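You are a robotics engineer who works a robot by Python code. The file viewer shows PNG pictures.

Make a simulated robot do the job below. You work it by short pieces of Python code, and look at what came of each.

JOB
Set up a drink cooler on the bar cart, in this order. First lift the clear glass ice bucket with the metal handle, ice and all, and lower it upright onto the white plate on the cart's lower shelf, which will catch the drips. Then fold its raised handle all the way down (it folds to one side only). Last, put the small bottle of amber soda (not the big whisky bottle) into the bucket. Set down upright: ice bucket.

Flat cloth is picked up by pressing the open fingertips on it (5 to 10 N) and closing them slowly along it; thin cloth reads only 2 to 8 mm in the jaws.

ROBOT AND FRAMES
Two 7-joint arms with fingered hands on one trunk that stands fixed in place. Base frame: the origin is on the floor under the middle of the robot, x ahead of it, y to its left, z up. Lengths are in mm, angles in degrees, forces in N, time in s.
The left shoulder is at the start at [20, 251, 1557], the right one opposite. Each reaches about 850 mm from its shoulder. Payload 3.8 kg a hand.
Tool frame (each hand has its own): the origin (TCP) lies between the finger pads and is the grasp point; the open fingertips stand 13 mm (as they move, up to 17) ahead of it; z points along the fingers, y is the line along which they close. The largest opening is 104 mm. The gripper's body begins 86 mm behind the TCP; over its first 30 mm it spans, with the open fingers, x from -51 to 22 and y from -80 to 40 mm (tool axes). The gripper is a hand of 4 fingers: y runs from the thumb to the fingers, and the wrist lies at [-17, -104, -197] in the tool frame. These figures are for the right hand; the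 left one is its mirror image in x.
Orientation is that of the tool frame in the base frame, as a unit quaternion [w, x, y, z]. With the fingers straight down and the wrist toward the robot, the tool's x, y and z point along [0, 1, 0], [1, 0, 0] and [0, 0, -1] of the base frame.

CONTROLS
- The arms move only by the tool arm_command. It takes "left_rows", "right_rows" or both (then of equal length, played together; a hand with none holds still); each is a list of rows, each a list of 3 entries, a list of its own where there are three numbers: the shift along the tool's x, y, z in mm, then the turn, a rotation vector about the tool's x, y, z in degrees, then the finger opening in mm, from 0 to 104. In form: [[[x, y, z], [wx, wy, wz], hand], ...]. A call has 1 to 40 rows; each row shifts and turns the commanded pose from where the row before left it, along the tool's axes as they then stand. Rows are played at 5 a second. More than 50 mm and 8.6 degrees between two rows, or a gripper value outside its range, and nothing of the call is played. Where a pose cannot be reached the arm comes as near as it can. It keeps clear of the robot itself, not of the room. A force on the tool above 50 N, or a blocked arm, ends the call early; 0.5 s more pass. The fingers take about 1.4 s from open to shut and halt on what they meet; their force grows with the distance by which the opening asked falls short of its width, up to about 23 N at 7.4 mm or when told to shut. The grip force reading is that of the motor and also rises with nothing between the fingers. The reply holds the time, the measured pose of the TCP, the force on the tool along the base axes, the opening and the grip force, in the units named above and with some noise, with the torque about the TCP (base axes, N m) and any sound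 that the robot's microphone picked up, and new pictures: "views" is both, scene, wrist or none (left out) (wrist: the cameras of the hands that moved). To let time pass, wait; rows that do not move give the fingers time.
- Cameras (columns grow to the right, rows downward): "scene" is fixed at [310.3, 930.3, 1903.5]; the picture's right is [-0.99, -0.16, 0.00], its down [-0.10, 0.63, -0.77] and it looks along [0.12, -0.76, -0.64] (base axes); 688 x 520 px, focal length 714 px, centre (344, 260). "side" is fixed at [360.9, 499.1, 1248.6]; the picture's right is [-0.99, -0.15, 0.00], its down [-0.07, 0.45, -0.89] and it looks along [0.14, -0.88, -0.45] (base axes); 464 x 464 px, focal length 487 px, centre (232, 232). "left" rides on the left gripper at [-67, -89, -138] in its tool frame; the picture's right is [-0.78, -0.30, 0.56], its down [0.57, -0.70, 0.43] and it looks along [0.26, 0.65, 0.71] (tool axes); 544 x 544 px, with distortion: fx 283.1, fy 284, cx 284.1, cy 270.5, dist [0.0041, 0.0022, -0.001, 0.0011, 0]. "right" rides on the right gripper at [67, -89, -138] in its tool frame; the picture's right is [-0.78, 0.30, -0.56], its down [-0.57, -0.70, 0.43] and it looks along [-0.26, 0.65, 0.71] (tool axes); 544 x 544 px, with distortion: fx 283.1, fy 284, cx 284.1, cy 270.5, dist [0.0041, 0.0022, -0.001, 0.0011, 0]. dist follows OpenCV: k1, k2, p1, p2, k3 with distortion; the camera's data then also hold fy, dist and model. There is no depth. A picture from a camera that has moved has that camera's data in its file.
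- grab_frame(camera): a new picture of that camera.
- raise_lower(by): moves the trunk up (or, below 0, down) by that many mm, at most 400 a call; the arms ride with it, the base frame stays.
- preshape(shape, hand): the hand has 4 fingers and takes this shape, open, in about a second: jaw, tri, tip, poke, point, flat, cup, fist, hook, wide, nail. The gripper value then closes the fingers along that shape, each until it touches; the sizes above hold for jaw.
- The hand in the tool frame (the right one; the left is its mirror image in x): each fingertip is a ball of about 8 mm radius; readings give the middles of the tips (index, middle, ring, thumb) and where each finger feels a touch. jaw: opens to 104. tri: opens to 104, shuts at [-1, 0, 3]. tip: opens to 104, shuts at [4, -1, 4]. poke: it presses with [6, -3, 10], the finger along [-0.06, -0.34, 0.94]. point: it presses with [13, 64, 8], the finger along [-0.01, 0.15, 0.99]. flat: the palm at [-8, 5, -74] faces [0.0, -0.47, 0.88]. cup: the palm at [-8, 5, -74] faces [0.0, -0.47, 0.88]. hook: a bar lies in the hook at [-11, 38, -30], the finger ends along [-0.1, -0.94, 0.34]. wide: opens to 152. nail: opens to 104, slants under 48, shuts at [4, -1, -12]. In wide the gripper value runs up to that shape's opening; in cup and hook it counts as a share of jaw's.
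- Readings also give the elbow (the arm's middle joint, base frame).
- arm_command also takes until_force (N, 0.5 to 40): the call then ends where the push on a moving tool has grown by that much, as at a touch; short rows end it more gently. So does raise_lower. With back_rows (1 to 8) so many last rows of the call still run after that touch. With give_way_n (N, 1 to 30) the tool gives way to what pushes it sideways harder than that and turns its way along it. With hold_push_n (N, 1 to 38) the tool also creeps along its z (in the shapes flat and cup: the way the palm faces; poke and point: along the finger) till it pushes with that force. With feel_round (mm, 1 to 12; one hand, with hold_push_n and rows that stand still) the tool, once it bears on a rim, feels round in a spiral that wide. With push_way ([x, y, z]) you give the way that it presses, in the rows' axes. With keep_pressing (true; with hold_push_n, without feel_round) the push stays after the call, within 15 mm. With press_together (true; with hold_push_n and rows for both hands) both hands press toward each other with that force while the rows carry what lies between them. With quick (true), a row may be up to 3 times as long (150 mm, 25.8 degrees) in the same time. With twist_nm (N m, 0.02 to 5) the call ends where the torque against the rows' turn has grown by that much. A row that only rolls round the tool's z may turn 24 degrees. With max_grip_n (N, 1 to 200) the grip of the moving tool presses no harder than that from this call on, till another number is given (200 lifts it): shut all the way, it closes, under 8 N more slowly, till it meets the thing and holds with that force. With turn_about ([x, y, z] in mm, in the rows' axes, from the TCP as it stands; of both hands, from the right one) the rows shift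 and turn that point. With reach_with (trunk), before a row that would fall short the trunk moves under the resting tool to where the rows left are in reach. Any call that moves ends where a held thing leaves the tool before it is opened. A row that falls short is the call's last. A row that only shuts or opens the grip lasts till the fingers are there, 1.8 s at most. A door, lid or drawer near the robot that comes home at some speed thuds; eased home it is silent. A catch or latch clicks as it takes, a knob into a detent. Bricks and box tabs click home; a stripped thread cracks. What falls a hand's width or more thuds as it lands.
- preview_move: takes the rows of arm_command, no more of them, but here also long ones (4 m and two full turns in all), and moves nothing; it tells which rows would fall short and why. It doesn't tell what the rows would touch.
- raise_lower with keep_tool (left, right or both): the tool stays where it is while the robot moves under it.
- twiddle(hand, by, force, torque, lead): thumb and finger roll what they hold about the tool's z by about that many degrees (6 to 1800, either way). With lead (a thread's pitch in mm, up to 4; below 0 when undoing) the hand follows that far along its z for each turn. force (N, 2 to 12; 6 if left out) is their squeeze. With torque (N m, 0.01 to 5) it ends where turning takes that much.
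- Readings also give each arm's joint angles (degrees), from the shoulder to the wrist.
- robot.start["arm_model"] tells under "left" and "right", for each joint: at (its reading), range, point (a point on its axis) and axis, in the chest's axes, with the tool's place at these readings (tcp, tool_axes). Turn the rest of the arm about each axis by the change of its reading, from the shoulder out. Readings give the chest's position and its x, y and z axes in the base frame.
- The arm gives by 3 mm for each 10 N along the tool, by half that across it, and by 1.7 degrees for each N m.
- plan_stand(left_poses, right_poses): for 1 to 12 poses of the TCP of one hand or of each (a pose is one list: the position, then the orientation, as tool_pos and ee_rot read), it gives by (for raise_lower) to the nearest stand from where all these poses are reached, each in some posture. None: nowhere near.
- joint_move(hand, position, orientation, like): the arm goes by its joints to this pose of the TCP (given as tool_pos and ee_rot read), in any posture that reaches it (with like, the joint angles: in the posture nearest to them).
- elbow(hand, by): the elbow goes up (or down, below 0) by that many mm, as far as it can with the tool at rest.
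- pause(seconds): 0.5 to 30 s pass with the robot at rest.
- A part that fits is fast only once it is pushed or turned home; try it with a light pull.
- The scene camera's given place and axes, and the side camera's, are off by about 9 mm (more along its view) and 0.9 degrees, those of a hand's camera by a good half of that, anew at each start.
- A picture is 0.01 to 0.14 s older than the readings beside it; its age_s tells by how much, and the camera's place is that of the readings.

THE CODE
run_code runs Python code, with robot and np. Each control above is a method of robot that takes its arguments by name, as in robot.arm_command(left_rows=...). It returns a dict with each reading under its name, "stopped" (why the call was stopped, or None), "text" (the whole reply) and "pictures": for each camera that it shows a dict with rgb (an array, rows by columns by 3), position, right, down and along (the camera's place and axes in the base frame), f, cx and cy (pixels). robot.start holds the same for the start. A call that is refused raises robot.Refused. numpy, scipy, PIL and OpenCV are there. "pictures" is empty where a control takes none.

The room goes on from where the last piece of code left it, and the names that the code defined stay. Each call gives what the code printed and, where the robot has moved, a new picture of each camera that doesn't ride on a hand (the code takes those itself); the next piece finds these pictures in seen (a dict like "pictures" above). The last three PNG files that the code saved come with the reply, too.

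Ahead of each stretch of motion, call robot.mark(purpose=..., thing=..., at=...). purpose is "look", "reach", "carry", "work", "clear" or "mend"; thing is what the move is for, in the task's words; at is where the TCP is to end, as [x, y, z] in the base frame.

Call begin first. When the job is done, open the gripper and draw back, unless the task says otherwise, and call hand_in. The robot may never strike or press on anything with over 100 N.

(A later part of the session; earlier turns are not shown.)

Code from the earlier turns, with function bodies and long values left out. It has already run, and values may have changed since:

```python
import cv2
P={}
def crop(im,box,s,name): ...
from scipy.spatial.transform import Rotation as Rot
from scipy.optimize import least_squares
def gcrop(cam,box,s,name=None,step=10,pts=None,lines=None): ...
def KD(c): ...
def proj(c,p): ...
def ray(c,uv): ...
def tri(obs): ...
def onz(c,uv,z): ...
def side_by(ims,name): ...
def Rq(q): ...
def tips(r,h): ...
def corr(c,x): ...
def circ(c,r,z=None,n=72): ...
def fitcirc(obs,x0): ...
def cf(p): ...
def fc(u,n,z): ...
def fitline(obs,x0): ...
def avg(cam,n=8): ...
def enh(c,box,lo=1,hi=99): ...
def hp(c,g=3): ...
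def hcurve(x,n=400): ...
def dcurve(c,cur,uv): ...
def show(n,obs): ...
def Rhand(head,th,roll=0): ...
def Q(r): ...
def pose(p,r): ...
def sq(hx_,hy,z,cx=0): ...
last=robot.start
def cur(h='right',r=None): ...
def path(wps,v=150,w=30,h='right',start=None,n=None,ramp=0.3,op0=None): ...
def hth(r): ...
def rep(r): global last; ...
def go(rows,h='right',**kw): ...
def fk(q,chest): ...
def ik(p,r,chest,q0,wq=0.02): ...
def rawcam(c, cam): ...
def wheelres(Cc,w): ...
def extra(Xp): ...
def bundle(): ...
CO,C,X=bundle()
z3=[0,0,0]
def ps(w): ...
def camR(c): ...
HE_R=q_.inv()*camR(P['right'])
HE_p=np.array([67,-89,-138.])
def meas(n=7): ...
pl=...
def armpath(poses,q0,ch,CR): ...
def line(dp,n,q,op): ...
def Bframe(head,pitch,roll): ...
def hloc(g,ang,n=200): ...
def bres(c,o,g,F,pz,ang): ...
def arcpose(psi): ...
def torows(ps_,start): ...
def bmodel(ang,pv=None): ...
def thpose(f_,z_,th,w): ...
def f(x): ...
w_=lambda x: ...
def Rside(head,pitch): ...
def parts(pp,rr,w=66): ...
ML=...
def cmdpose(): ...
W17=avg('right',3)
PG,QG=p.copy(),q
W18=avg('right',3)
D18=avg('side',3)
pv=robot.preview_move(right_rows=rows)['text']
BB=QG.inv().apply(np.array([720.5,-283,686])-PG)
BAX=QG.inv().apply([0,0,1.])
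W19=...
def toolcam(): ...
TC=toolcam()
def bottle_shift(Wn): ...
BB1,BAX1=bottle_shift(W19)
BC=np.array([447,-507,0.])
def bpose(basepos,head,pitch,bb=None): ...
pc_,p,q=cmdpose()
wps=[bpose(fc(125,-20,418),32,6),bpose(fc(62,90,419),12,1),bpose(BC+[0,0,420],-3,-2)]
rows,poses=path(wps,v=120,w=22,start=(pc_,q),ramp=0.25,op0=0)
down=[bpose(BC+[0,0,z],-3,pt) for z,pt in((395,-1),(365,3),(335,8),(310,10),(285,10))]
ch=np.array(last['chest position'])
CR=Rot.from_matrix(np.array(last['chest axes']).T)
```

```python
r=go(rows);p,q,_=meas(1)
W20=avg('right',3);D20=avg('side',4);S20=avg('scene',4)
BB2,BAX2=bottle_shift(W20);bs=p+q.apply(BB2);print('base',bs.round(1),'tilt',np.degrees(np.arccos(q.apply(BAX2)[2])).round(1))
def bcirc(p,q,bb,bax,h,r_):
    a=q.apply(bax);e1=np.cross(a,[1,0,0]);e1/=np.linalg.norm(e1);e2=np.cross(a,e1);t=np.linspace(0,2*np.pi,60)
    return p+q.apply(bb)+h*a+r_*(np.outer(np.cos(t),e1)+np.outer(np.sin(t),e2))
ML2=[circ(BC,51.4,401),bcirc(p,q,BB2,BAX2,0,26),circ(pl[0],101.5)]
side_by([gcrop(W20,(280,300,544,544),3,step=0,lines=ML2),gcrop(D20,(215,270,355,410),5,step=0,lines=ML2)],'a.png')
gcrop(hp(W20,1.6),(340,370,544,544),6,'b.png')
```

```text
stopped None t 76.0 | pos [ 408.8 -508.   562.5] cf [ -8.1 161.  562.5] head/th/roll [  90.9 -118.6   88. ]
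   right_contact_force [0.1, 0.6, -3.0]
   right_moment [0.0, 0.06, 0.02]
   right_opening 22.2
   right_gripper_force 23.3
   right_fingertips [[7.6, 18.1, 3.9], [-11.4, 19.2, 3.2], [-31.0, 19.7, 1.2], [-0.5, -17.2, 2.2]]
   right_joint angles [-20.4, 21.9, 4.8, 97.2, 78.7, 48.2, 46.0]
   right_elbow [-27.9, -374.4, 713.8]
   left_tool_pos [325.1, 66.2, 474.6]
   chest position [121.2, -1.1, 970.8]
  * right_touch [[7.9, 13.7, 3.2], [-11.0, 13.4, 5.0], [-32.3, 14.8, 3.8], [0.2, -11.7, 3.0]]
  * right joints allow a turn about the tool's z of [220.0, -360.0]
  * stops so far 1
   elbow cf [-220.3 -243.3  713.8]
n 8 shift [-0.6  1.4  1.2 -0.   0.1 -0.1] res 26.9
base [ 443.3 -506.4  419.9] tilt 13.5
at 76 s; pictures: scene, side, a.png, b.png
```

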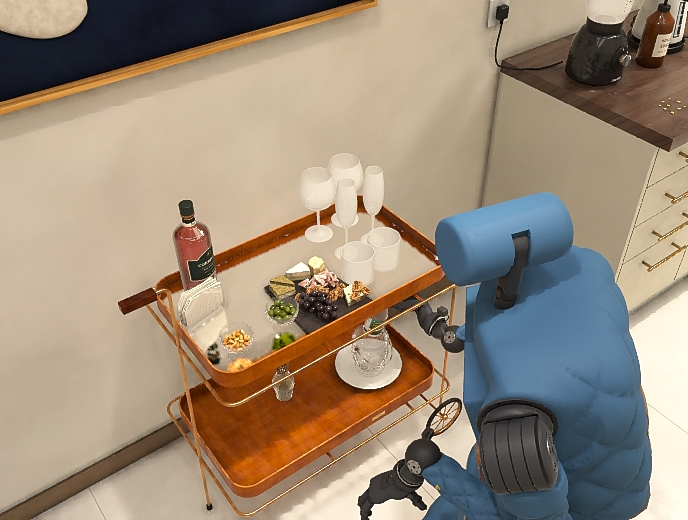

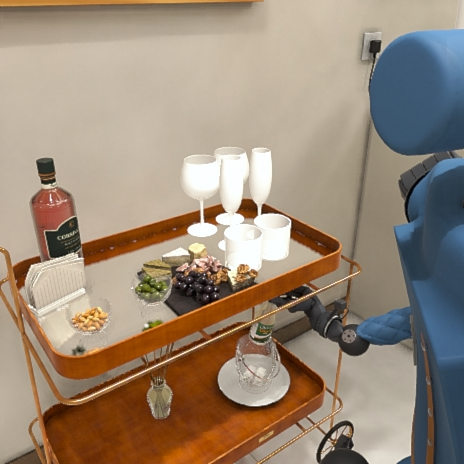

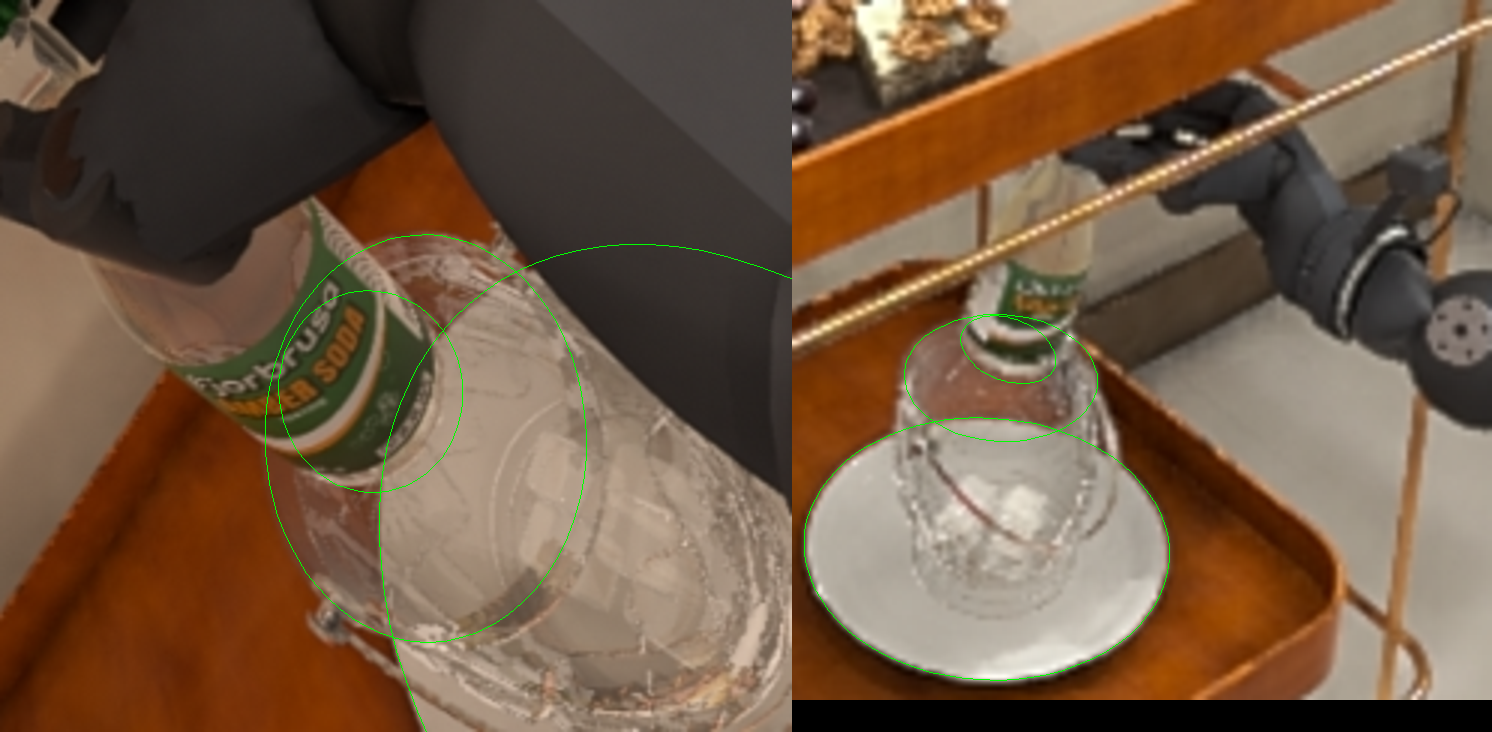

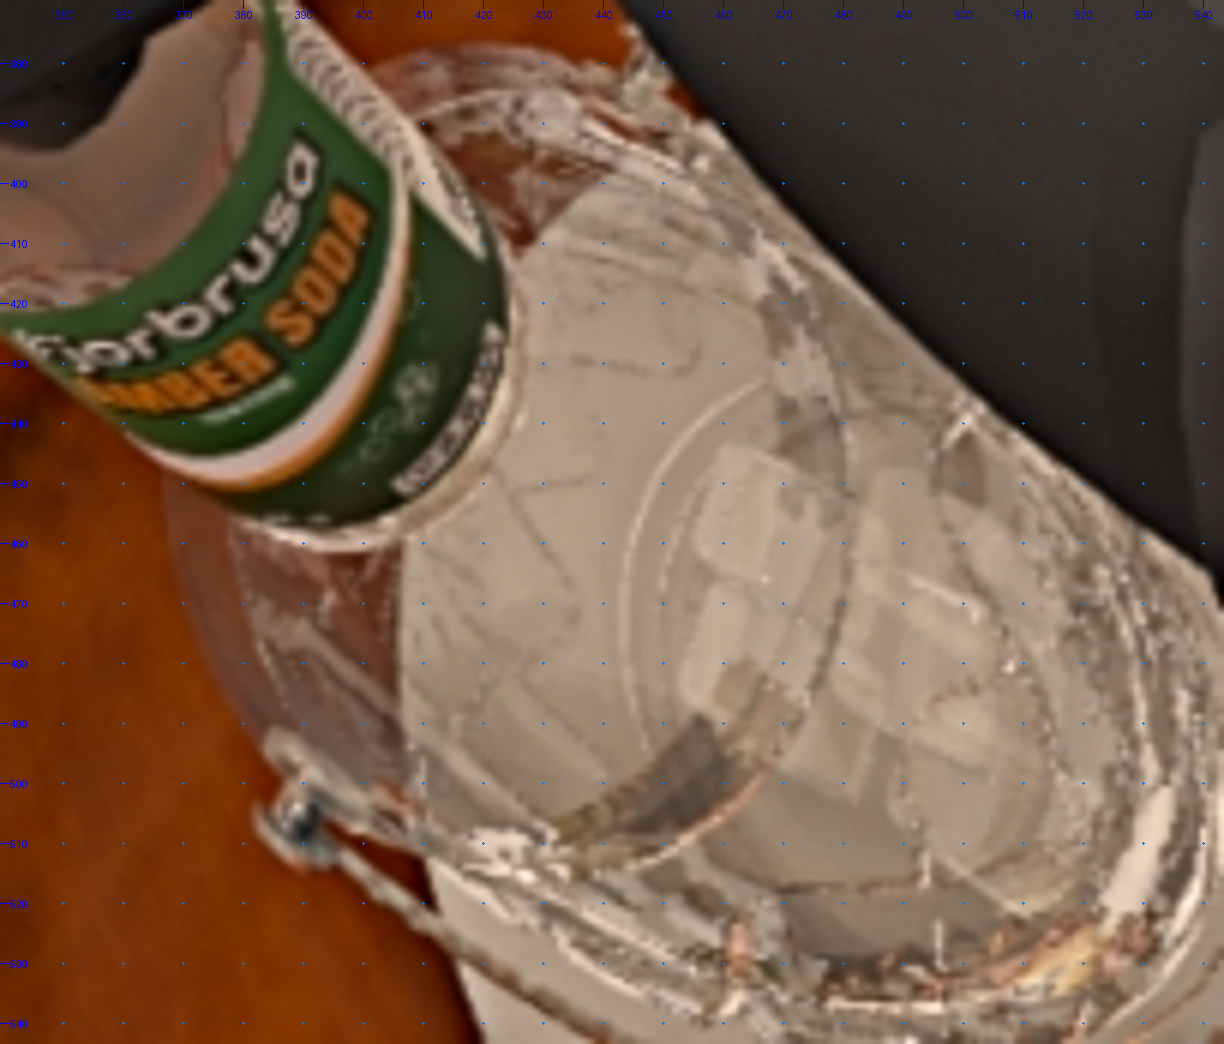

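```python
rp=np.array([onz(W20,uv,401) for uv in [(367,453),(376,483),(405,379),(420,377),(440,380),(481,455),(472,494),(440,514.5)]])
s=least_squares(lambda x:np.hypot(rp[:,0]-x[0],rp[:,1]-x[1])-x[2],[447,-507,52]);print(s.x.round(1),s.fun.round(1))
BC=np.array([(s.x[0]+447)/2,(s.x[1]-507)/2,0]);BBm=(BB1+BB2)/2
pc_,p,q=cmdpose()
wps=[bpose(BC+[0,0,z],-3,pt,BBm) for z,pt in((395,0),(365,5),(335,10.5))]
rows,poses=path(wps,v=65,w=15,start=(pc_,q),ramp=0.25,op0=0)
r=go(rows)
if r['stopped'] is None and r['right_contact_force'][2]<-1.8:
    a=poses[-1];dn=[bpose(BC+[0,0,z],-3,min(12,10.5+(335-z)*0.1),BBm) for z in np.arange(332,281,-3.)]
    r=go(torows(dn,a),until_force=2.5)
p,q,_=meas(1);print(p.round(1),'base',(p+q.apply(BBm)).round(1))
W21=avg('right',3);D21=avg('side',4);S21=avg('scene',4)
side_by([gcrop(W21,(200,240,544,544),2.3,step=0),gcrop(D21,(215,290,335,410),6,step=0)],'a.png')
```

```text
[ 445.4 -506.    53.6] [ 0.8 -0.6  0.8 -0.8 -0.5  0.1  1.6 -1.3]
stopped None t 78.1 | pos [ 441.1 -507.6  482.5] cf [ 15.  183.7 482.5] head/th/roll [-93.3  -1.3  79.5]
   right_contact_force [-0.5, -0.7, -2.7]
   right_moment [0.0, 0.05, 0.0]
   right_opening 22.2
   right_gripper_force 23.4
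   right_fingertips [[7.6, 18.1, 3.9], [-11.4, 19.2, 3.2], [-31.0, 19.7, 1.2], [-0.5, -17.2, 2.2]]
   right_joint angles [-11.0, 19.2, 3.4, 85.5, 83.0, 40.6, 35.4]
   right_elbow [13.4, -360.4, 684.1]
   left_tool_pos [325.2, 66.2, 474.6]
   chest position [121.3, -1.1, 970.8]
  * right_touch [[8.0, 14.5, 2.8], [-10.7, 12.7, 3.9], [-31.6, 15.5, 4.2], [0.2, -10.9, 2.8]]
  * right joints allow a turn about the tool's z of [60.0, -360.0]
  * stops so far 1
   elbow cf [-181.3 -223.8  684.1]
stopped stopped in row 8 (right hand): the force on the tool changed by as much as was asked; the commanded pose now lies on the row's line, as far along as the tool got t 80.2 | pos [ 444.9 -509.4  465.3] cf [ 16.3 187.7 465.3] head/th/roll [-92.4   4.1  78.2]
   right_contact_force [-0.2, -0.6, -1.4]
   right_moment [-0.03, 0.04, 0.0]
   right_opening 22.2
   right_gripper_force 23.0
   right_fingertips [[7.6, 18.1, 3.9], [-11.4, 19.2, 3.2], [-31.0, 19.7, 1.2], [1.0, -17.2, 1.5]]
   right_joint angles [-8.7, 19.1, 2.4, 81.4, 81.8, 40.5, 36.5]
   right_elbow [23.7, -358.8, 682.7]
   left_tool_pos [325.2, 66.2, 474.5]
   chest position [121.3, -1.0, 970.8]
  * right_touch [[8.6, 14.2, 2.4], [-10.9, 12.1, 3.6], [-32.7, 14.3, 3.6], [0.3, -12.3, 3.4]]
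  * right joints allow a turn about the tool's z of [60.0, -80.0]
  * stops so far 1
  * stopped in row 8 (right hand) the force on the tool changed by as much as was asked; the commanded pose now lies on the row's line, as far along as the tool got
   elbow cf [-172.9 -217.6  682.7]
[ 444.9 -507.6  466.5] base [ 446.5 -505.7  318.8]
at 80 s; pictures: scene, side, a.png
```

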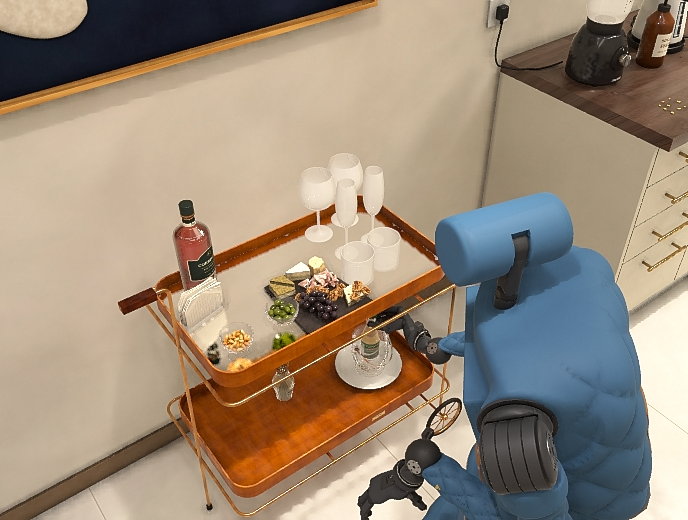

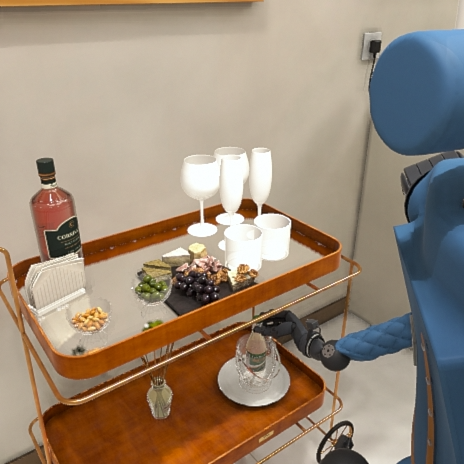

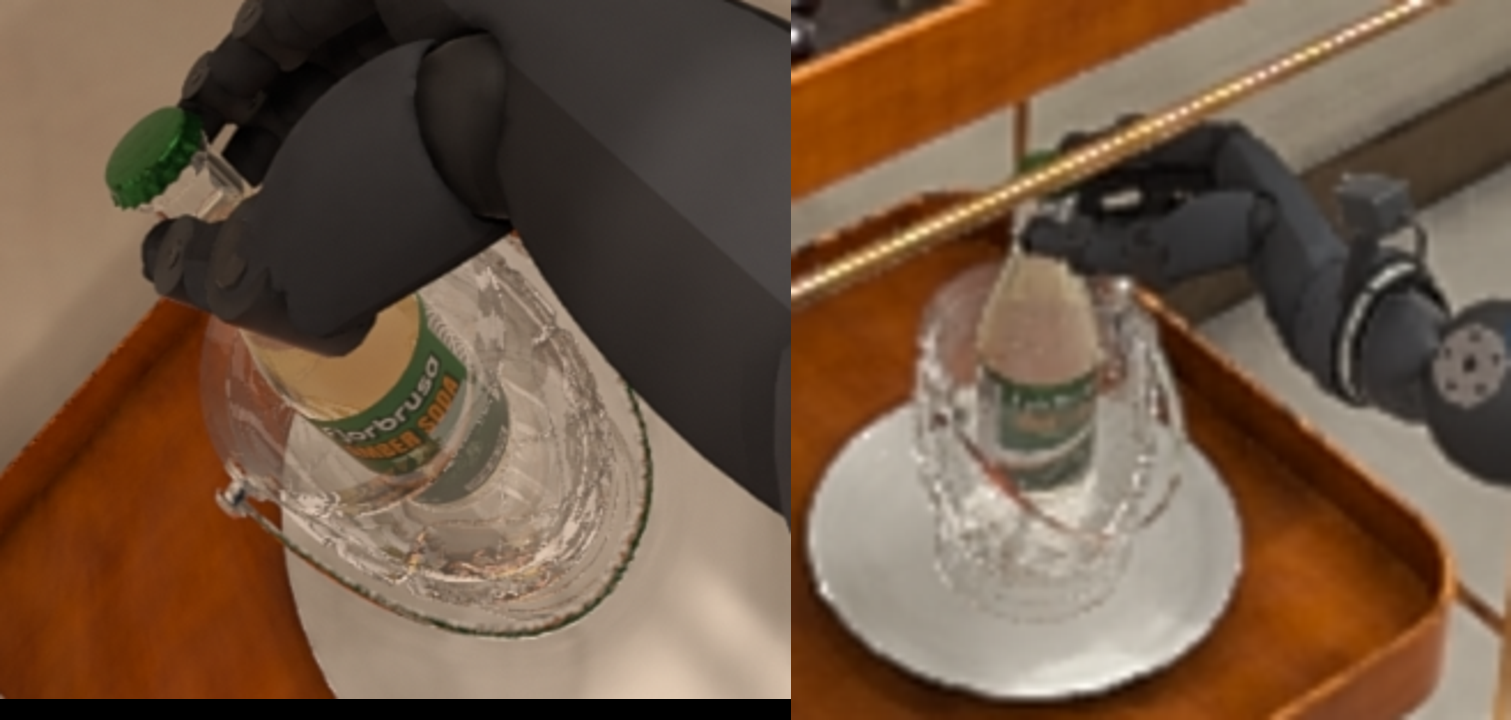

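```python
r=go(line([0,0,-1.2],1,q,0)+[[z3,z3,0]]*3)
robot.mark(purpose='clear',thing='small bottle of amber soda',at=fc(40,-10,490).round().tolist())
r=go([[z3,z3,w] for w in (20,25,29,34,40,46,46)]);print([l for l in r['text'].split('\n') if 'sound' in l or 'hear' in l])
W22=avg('right',3);D22=avg('side',4);S22=avg('scene',4)
side_by([gcrop(W22,(200,240,544,544),2.3,step=0),gcrop(D22,(215,290,335,410),6,step=0)],'a.png')
```

```text
stopped None t 81.6 | pos [ 445.3 -509.7  464.9] cf [ 16.4 188.2 464.9] head/th/roll [-91.5   7.5  78.2]
   right_contact_force [-0.4, 0.3, 2.2]
   right_moment [-0.05, 0.03, -0.02]
   right_opening 22.2
   right_gripper_force 23.2
   right_fingertips [[7.6, 18.1, 3.9], [-11.1, 17.6, 2.2], [-31.1, 19.2, 1.2], [1.0, -17.2, 1.5]]
   right_joint angles [-8.5, 19.2, 2.3, 81.1, 81.7, 40.6, 36.6]
   right_elbow [27.8, -357.0, 678.8]
   left_tool_pos [325.1, 66.3, 474.6]
   chest position [121.1, -0.8, 970.9]
  * left_mean force [-0.07, 0.28, -0.03]
  * right_mean force [-0.03, 0.24, 1.2]
  * right_touch [[7.5, 14.2, 3.6], [-11.0, 13.3, 3.5], [-32.4, 15.0, 4.4], [1.3, -12.0, 2.7]]
  * right joints allow a turn about the tool's z of [60.0, -80.0]
  * stops so far 1
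   elbow cf [-168.7 -216.   678.8]
stopped None t 84.4 | pos [ 445.3 -508.8  464.6] cf [ 17.1 187.5 464.6] head/th/roll [-92.3   3.7  78.2]
   right_contact_force [-0.9, -0.5, -0.8]
   right_moment [0.04, -0.02, 0.01]
   right_opening 45.2
   right_gripper_force 0.1
   right_fingertips [[10.6, 30.2, 3.4], [-11.8, 30.7, 3.7], [-32.1, 29.8, 1.1], [-0.1, -31.7, 2.0]]
   right_joint angles [-8.6, 19.2, 2.4, 81.3, 81.9, 40.4, 36.5]
   right_elbow [25.5, -358.3, 680.9]
   left_tool_pos [325.1, 66.2, 474.6]
   chest position [121.2, -0.9, 970.9]
  * left_mean force [0.06, 0.05, 0.04]
  * right_mean force [0.15, 0.05, 0.15]
  * right joints allow a turn about the tool's z of [60.0, -80.0]
  * stops so far 1
   elbow cf [-171.3 -216.7  680.9]
[]
at 84 s; pictures: scene, side, a.png
```

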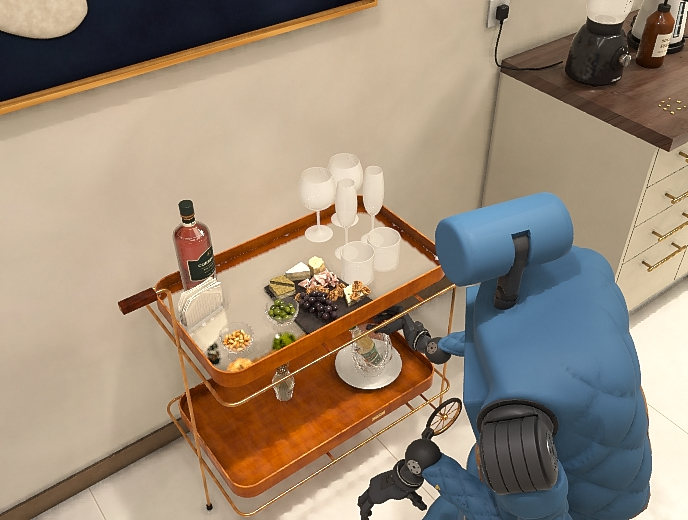

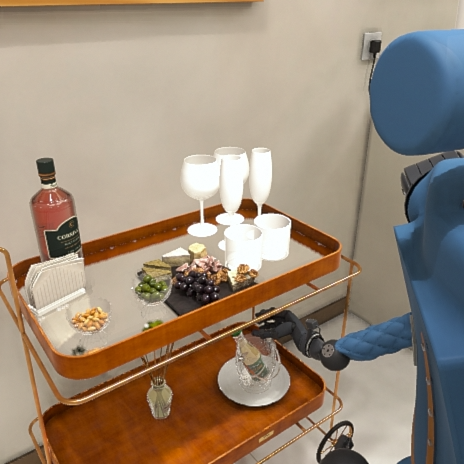

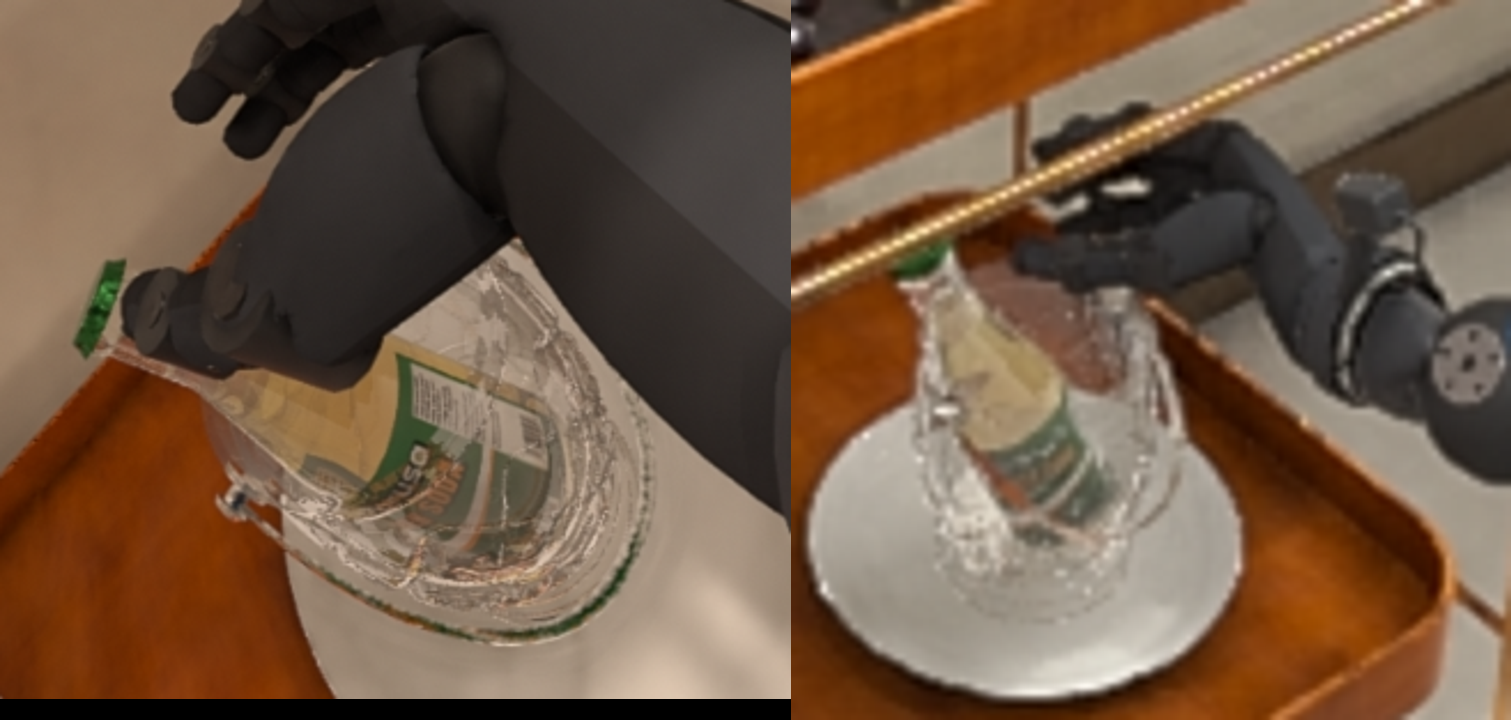

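```python
pc_,p,q=cmdpose()
robot.mark(purpose='clear',thing='small bottle of amber soda',at=fc(80,-70,510).round().tolist())
wps=[(fc(8,130,480),Rside(-1,11),56),(fc(25,30,500),Rside(10,10),66),(fc(80,-70,510),Rside(25,10),70)]
rows,poses=path(wps,v=140,w=25,start=(pc_,q),ramp=0.3,op0=46)
pv=robot.preview_move(right_rows=rows)['text'];print(pv)
for pp,rr in poses[::3]+poses[-1:]: print(parts(pp,rr,60))
if pv.startswith('every'): r=go(rows)
W23=avg('right',3);D23=avg('side',4);S23=avg('scene',4)
gcrop(W23,(0,0,544,544),2,'a.png',step=0)
side_by([gcrop(P['side'],(0,130,380,464),2,step=0),gcrop(D23,(0,130,380,464),2,step=0)],'b.png')
side_by([gcrop(S23,(325,300,415,400),7,step=0),gcrop(D23,(205,305,305,415),7,step=0)],'c.png')
```

```text
every row is in reach
right fingertips at the last pose, as now bent (base frame): [[324.0, -308.0, 519.0], [321.0, -310.0, 498.0], [314.0, -313.0, 478.0], [295.0, -253.0, 509.0]]
fing[-8, 217, 473] ring[-16, 208, 430] thumb[47, 165, 463] knuck[-63, 180, 476] cam[3, 38, 558] wrist[-35, -28, 487]
fing[-13, 194, 480] ring[-21, 185, 437] thumb[42, 141, 470] knuck[-69, 158, 483] cam[-4, 14, 564] wrist[-43, -51, 493]
fing[-12, 123, 498] ring[-20, 115, 454] thumb[38, 66, 488] knuck[-70, 92, 500] cam[-19, -58, 580] wrist[-63, -119, 508]
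fing[14, 52, 511] ring[4, 45, 467] thumb[54, -13, 501] knuck[-49, 30, 512] cam[-24, -126, 592] wrist[-76, -179, 519]
fing[55, -13, 518] ring[44, -17, 474] thumb[83, -83, 508] knuck[-11, -23, 519] cam[-13, -181, 599] wrist[-73, -224, 526]
fing[72, -32, 519] ring[61, -36, 476] thumb[96, -105, 510] knuck[6, -39, 520] cam[-6, -197, 600] wrist[-69, -236, 528]
fing[72, -32, 519] ring[61, -36, 476] thumb[96, -105, 510] knuck[6, -39, 520] cam[-6, -197, 600] wrist[-69, -236, 528]
stopped None t 87.7 | pos [ 305.6 -283.2  510.8] cf [ 79.1 -70.4 510.8] head/th/roll [-64.7   2.   79.8]
   right_contact_force [-0.2, -0.2, -0.4]
   right_moment [0.02, 0.0, 0.02]
   right_opening 67.1
   right_gripper_force 0.1
   right_fingertips [[10.5, 41.9, 4.0], [-10.1, 42.0, 3.6], [-33.3, 42.0, 0.0], [0.0, -42.8, 3.0]]
   right_joint angles [-34.1, 22.6, -17.7, 101.3, 56.5, 51.3, 46.0]
   right_elbow [-83.0, -366.9, 757.1]
   left_tool_pos [325.1, 66.4, 474.6]
   chest position [120.2, -1.2, 970.3]
  * right joints allow a turn about the tool's z of [230.0, -360.0]
  * stops so far 1
   elbow cf [-253.7 -287.8  757.1]
at 88 s; pictures: scene, side, a.png, b.png, c.png
```

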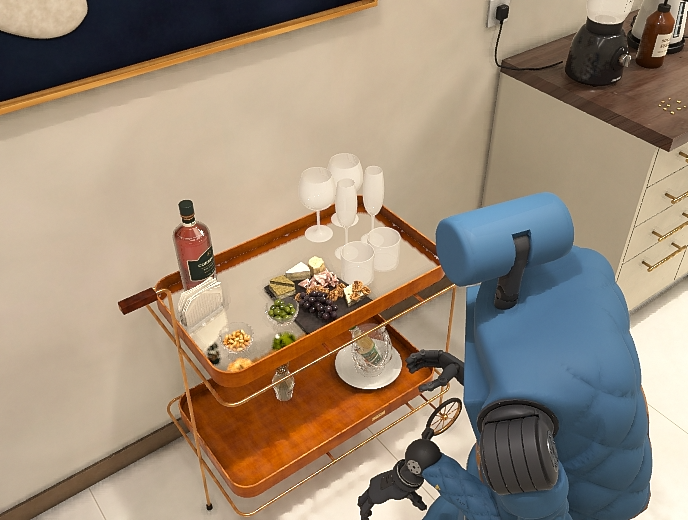

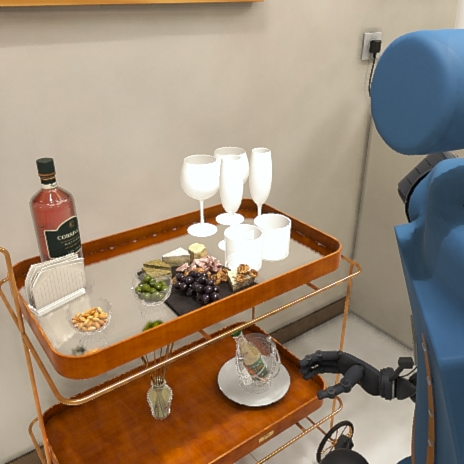

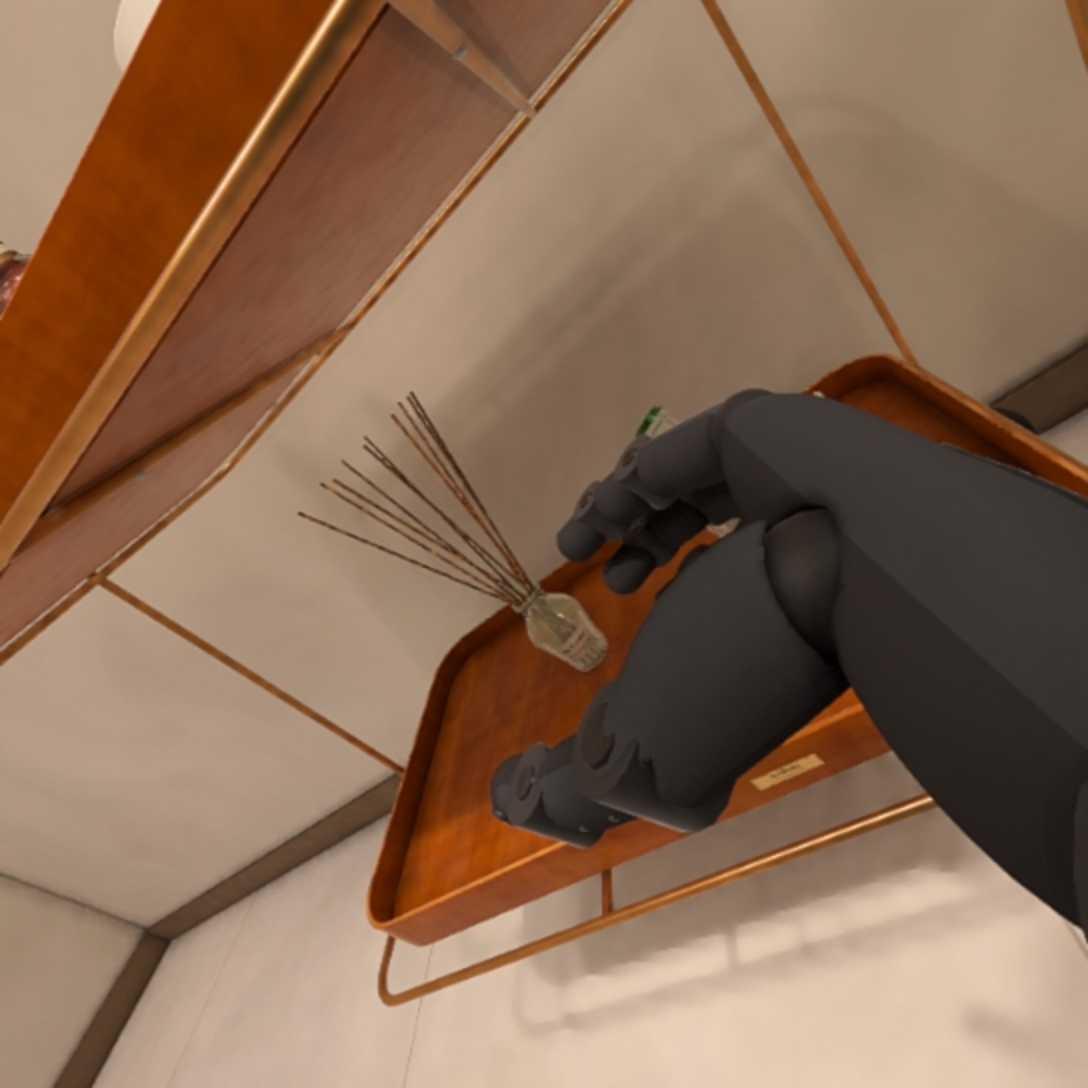

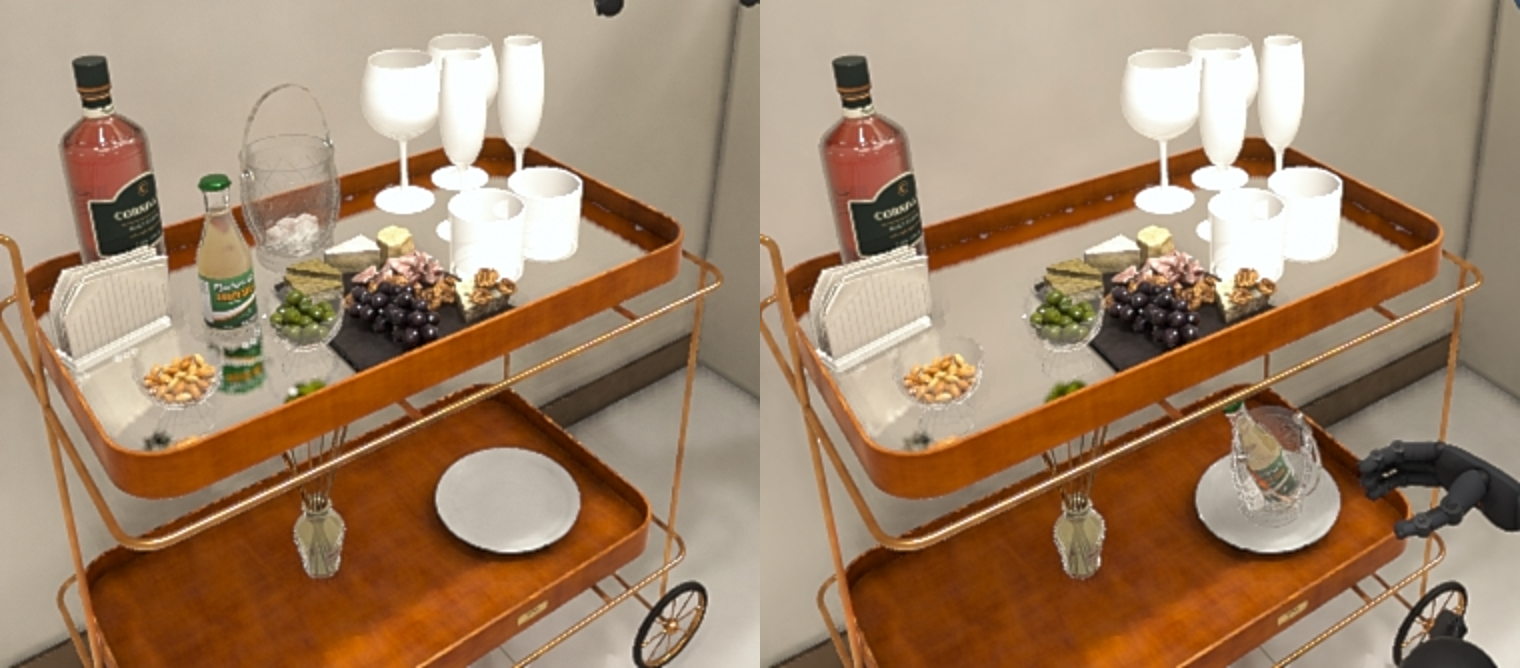

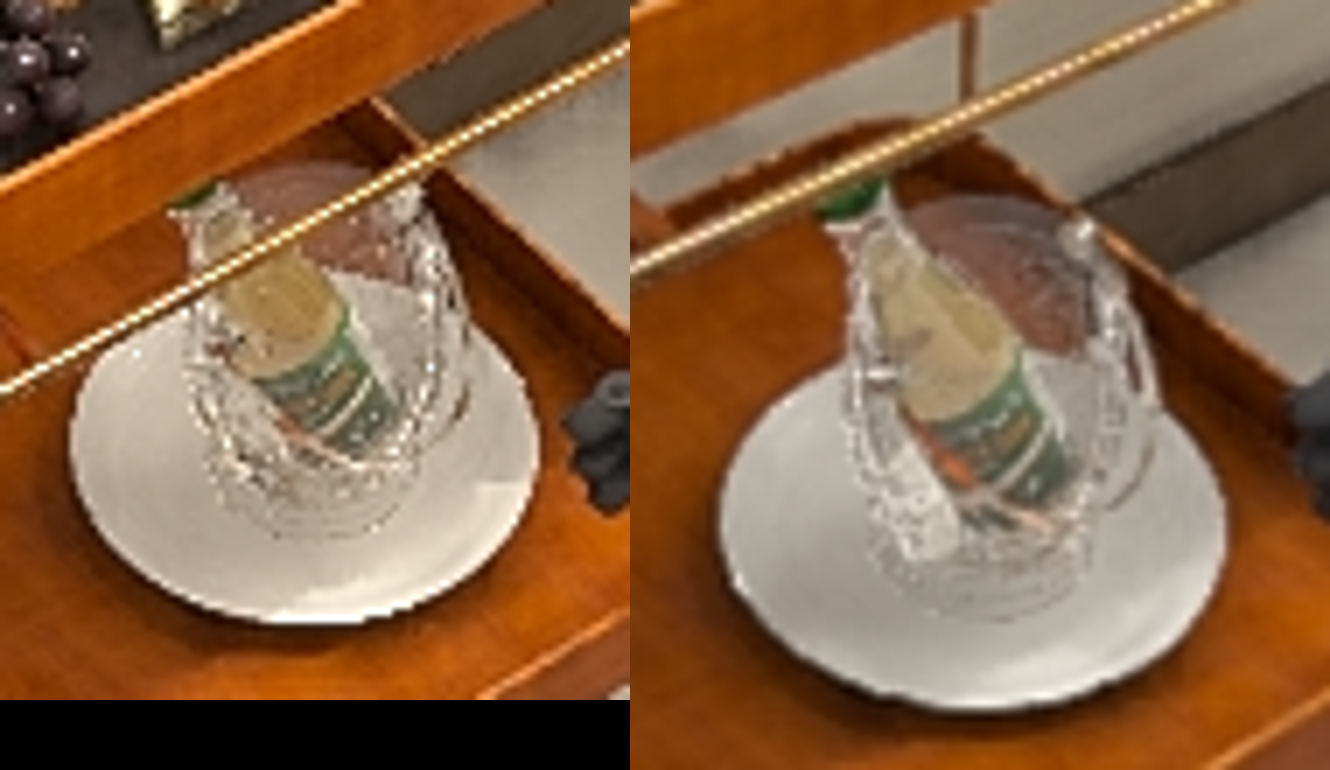

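Request:
hand_in()

```text
Handed in.
```

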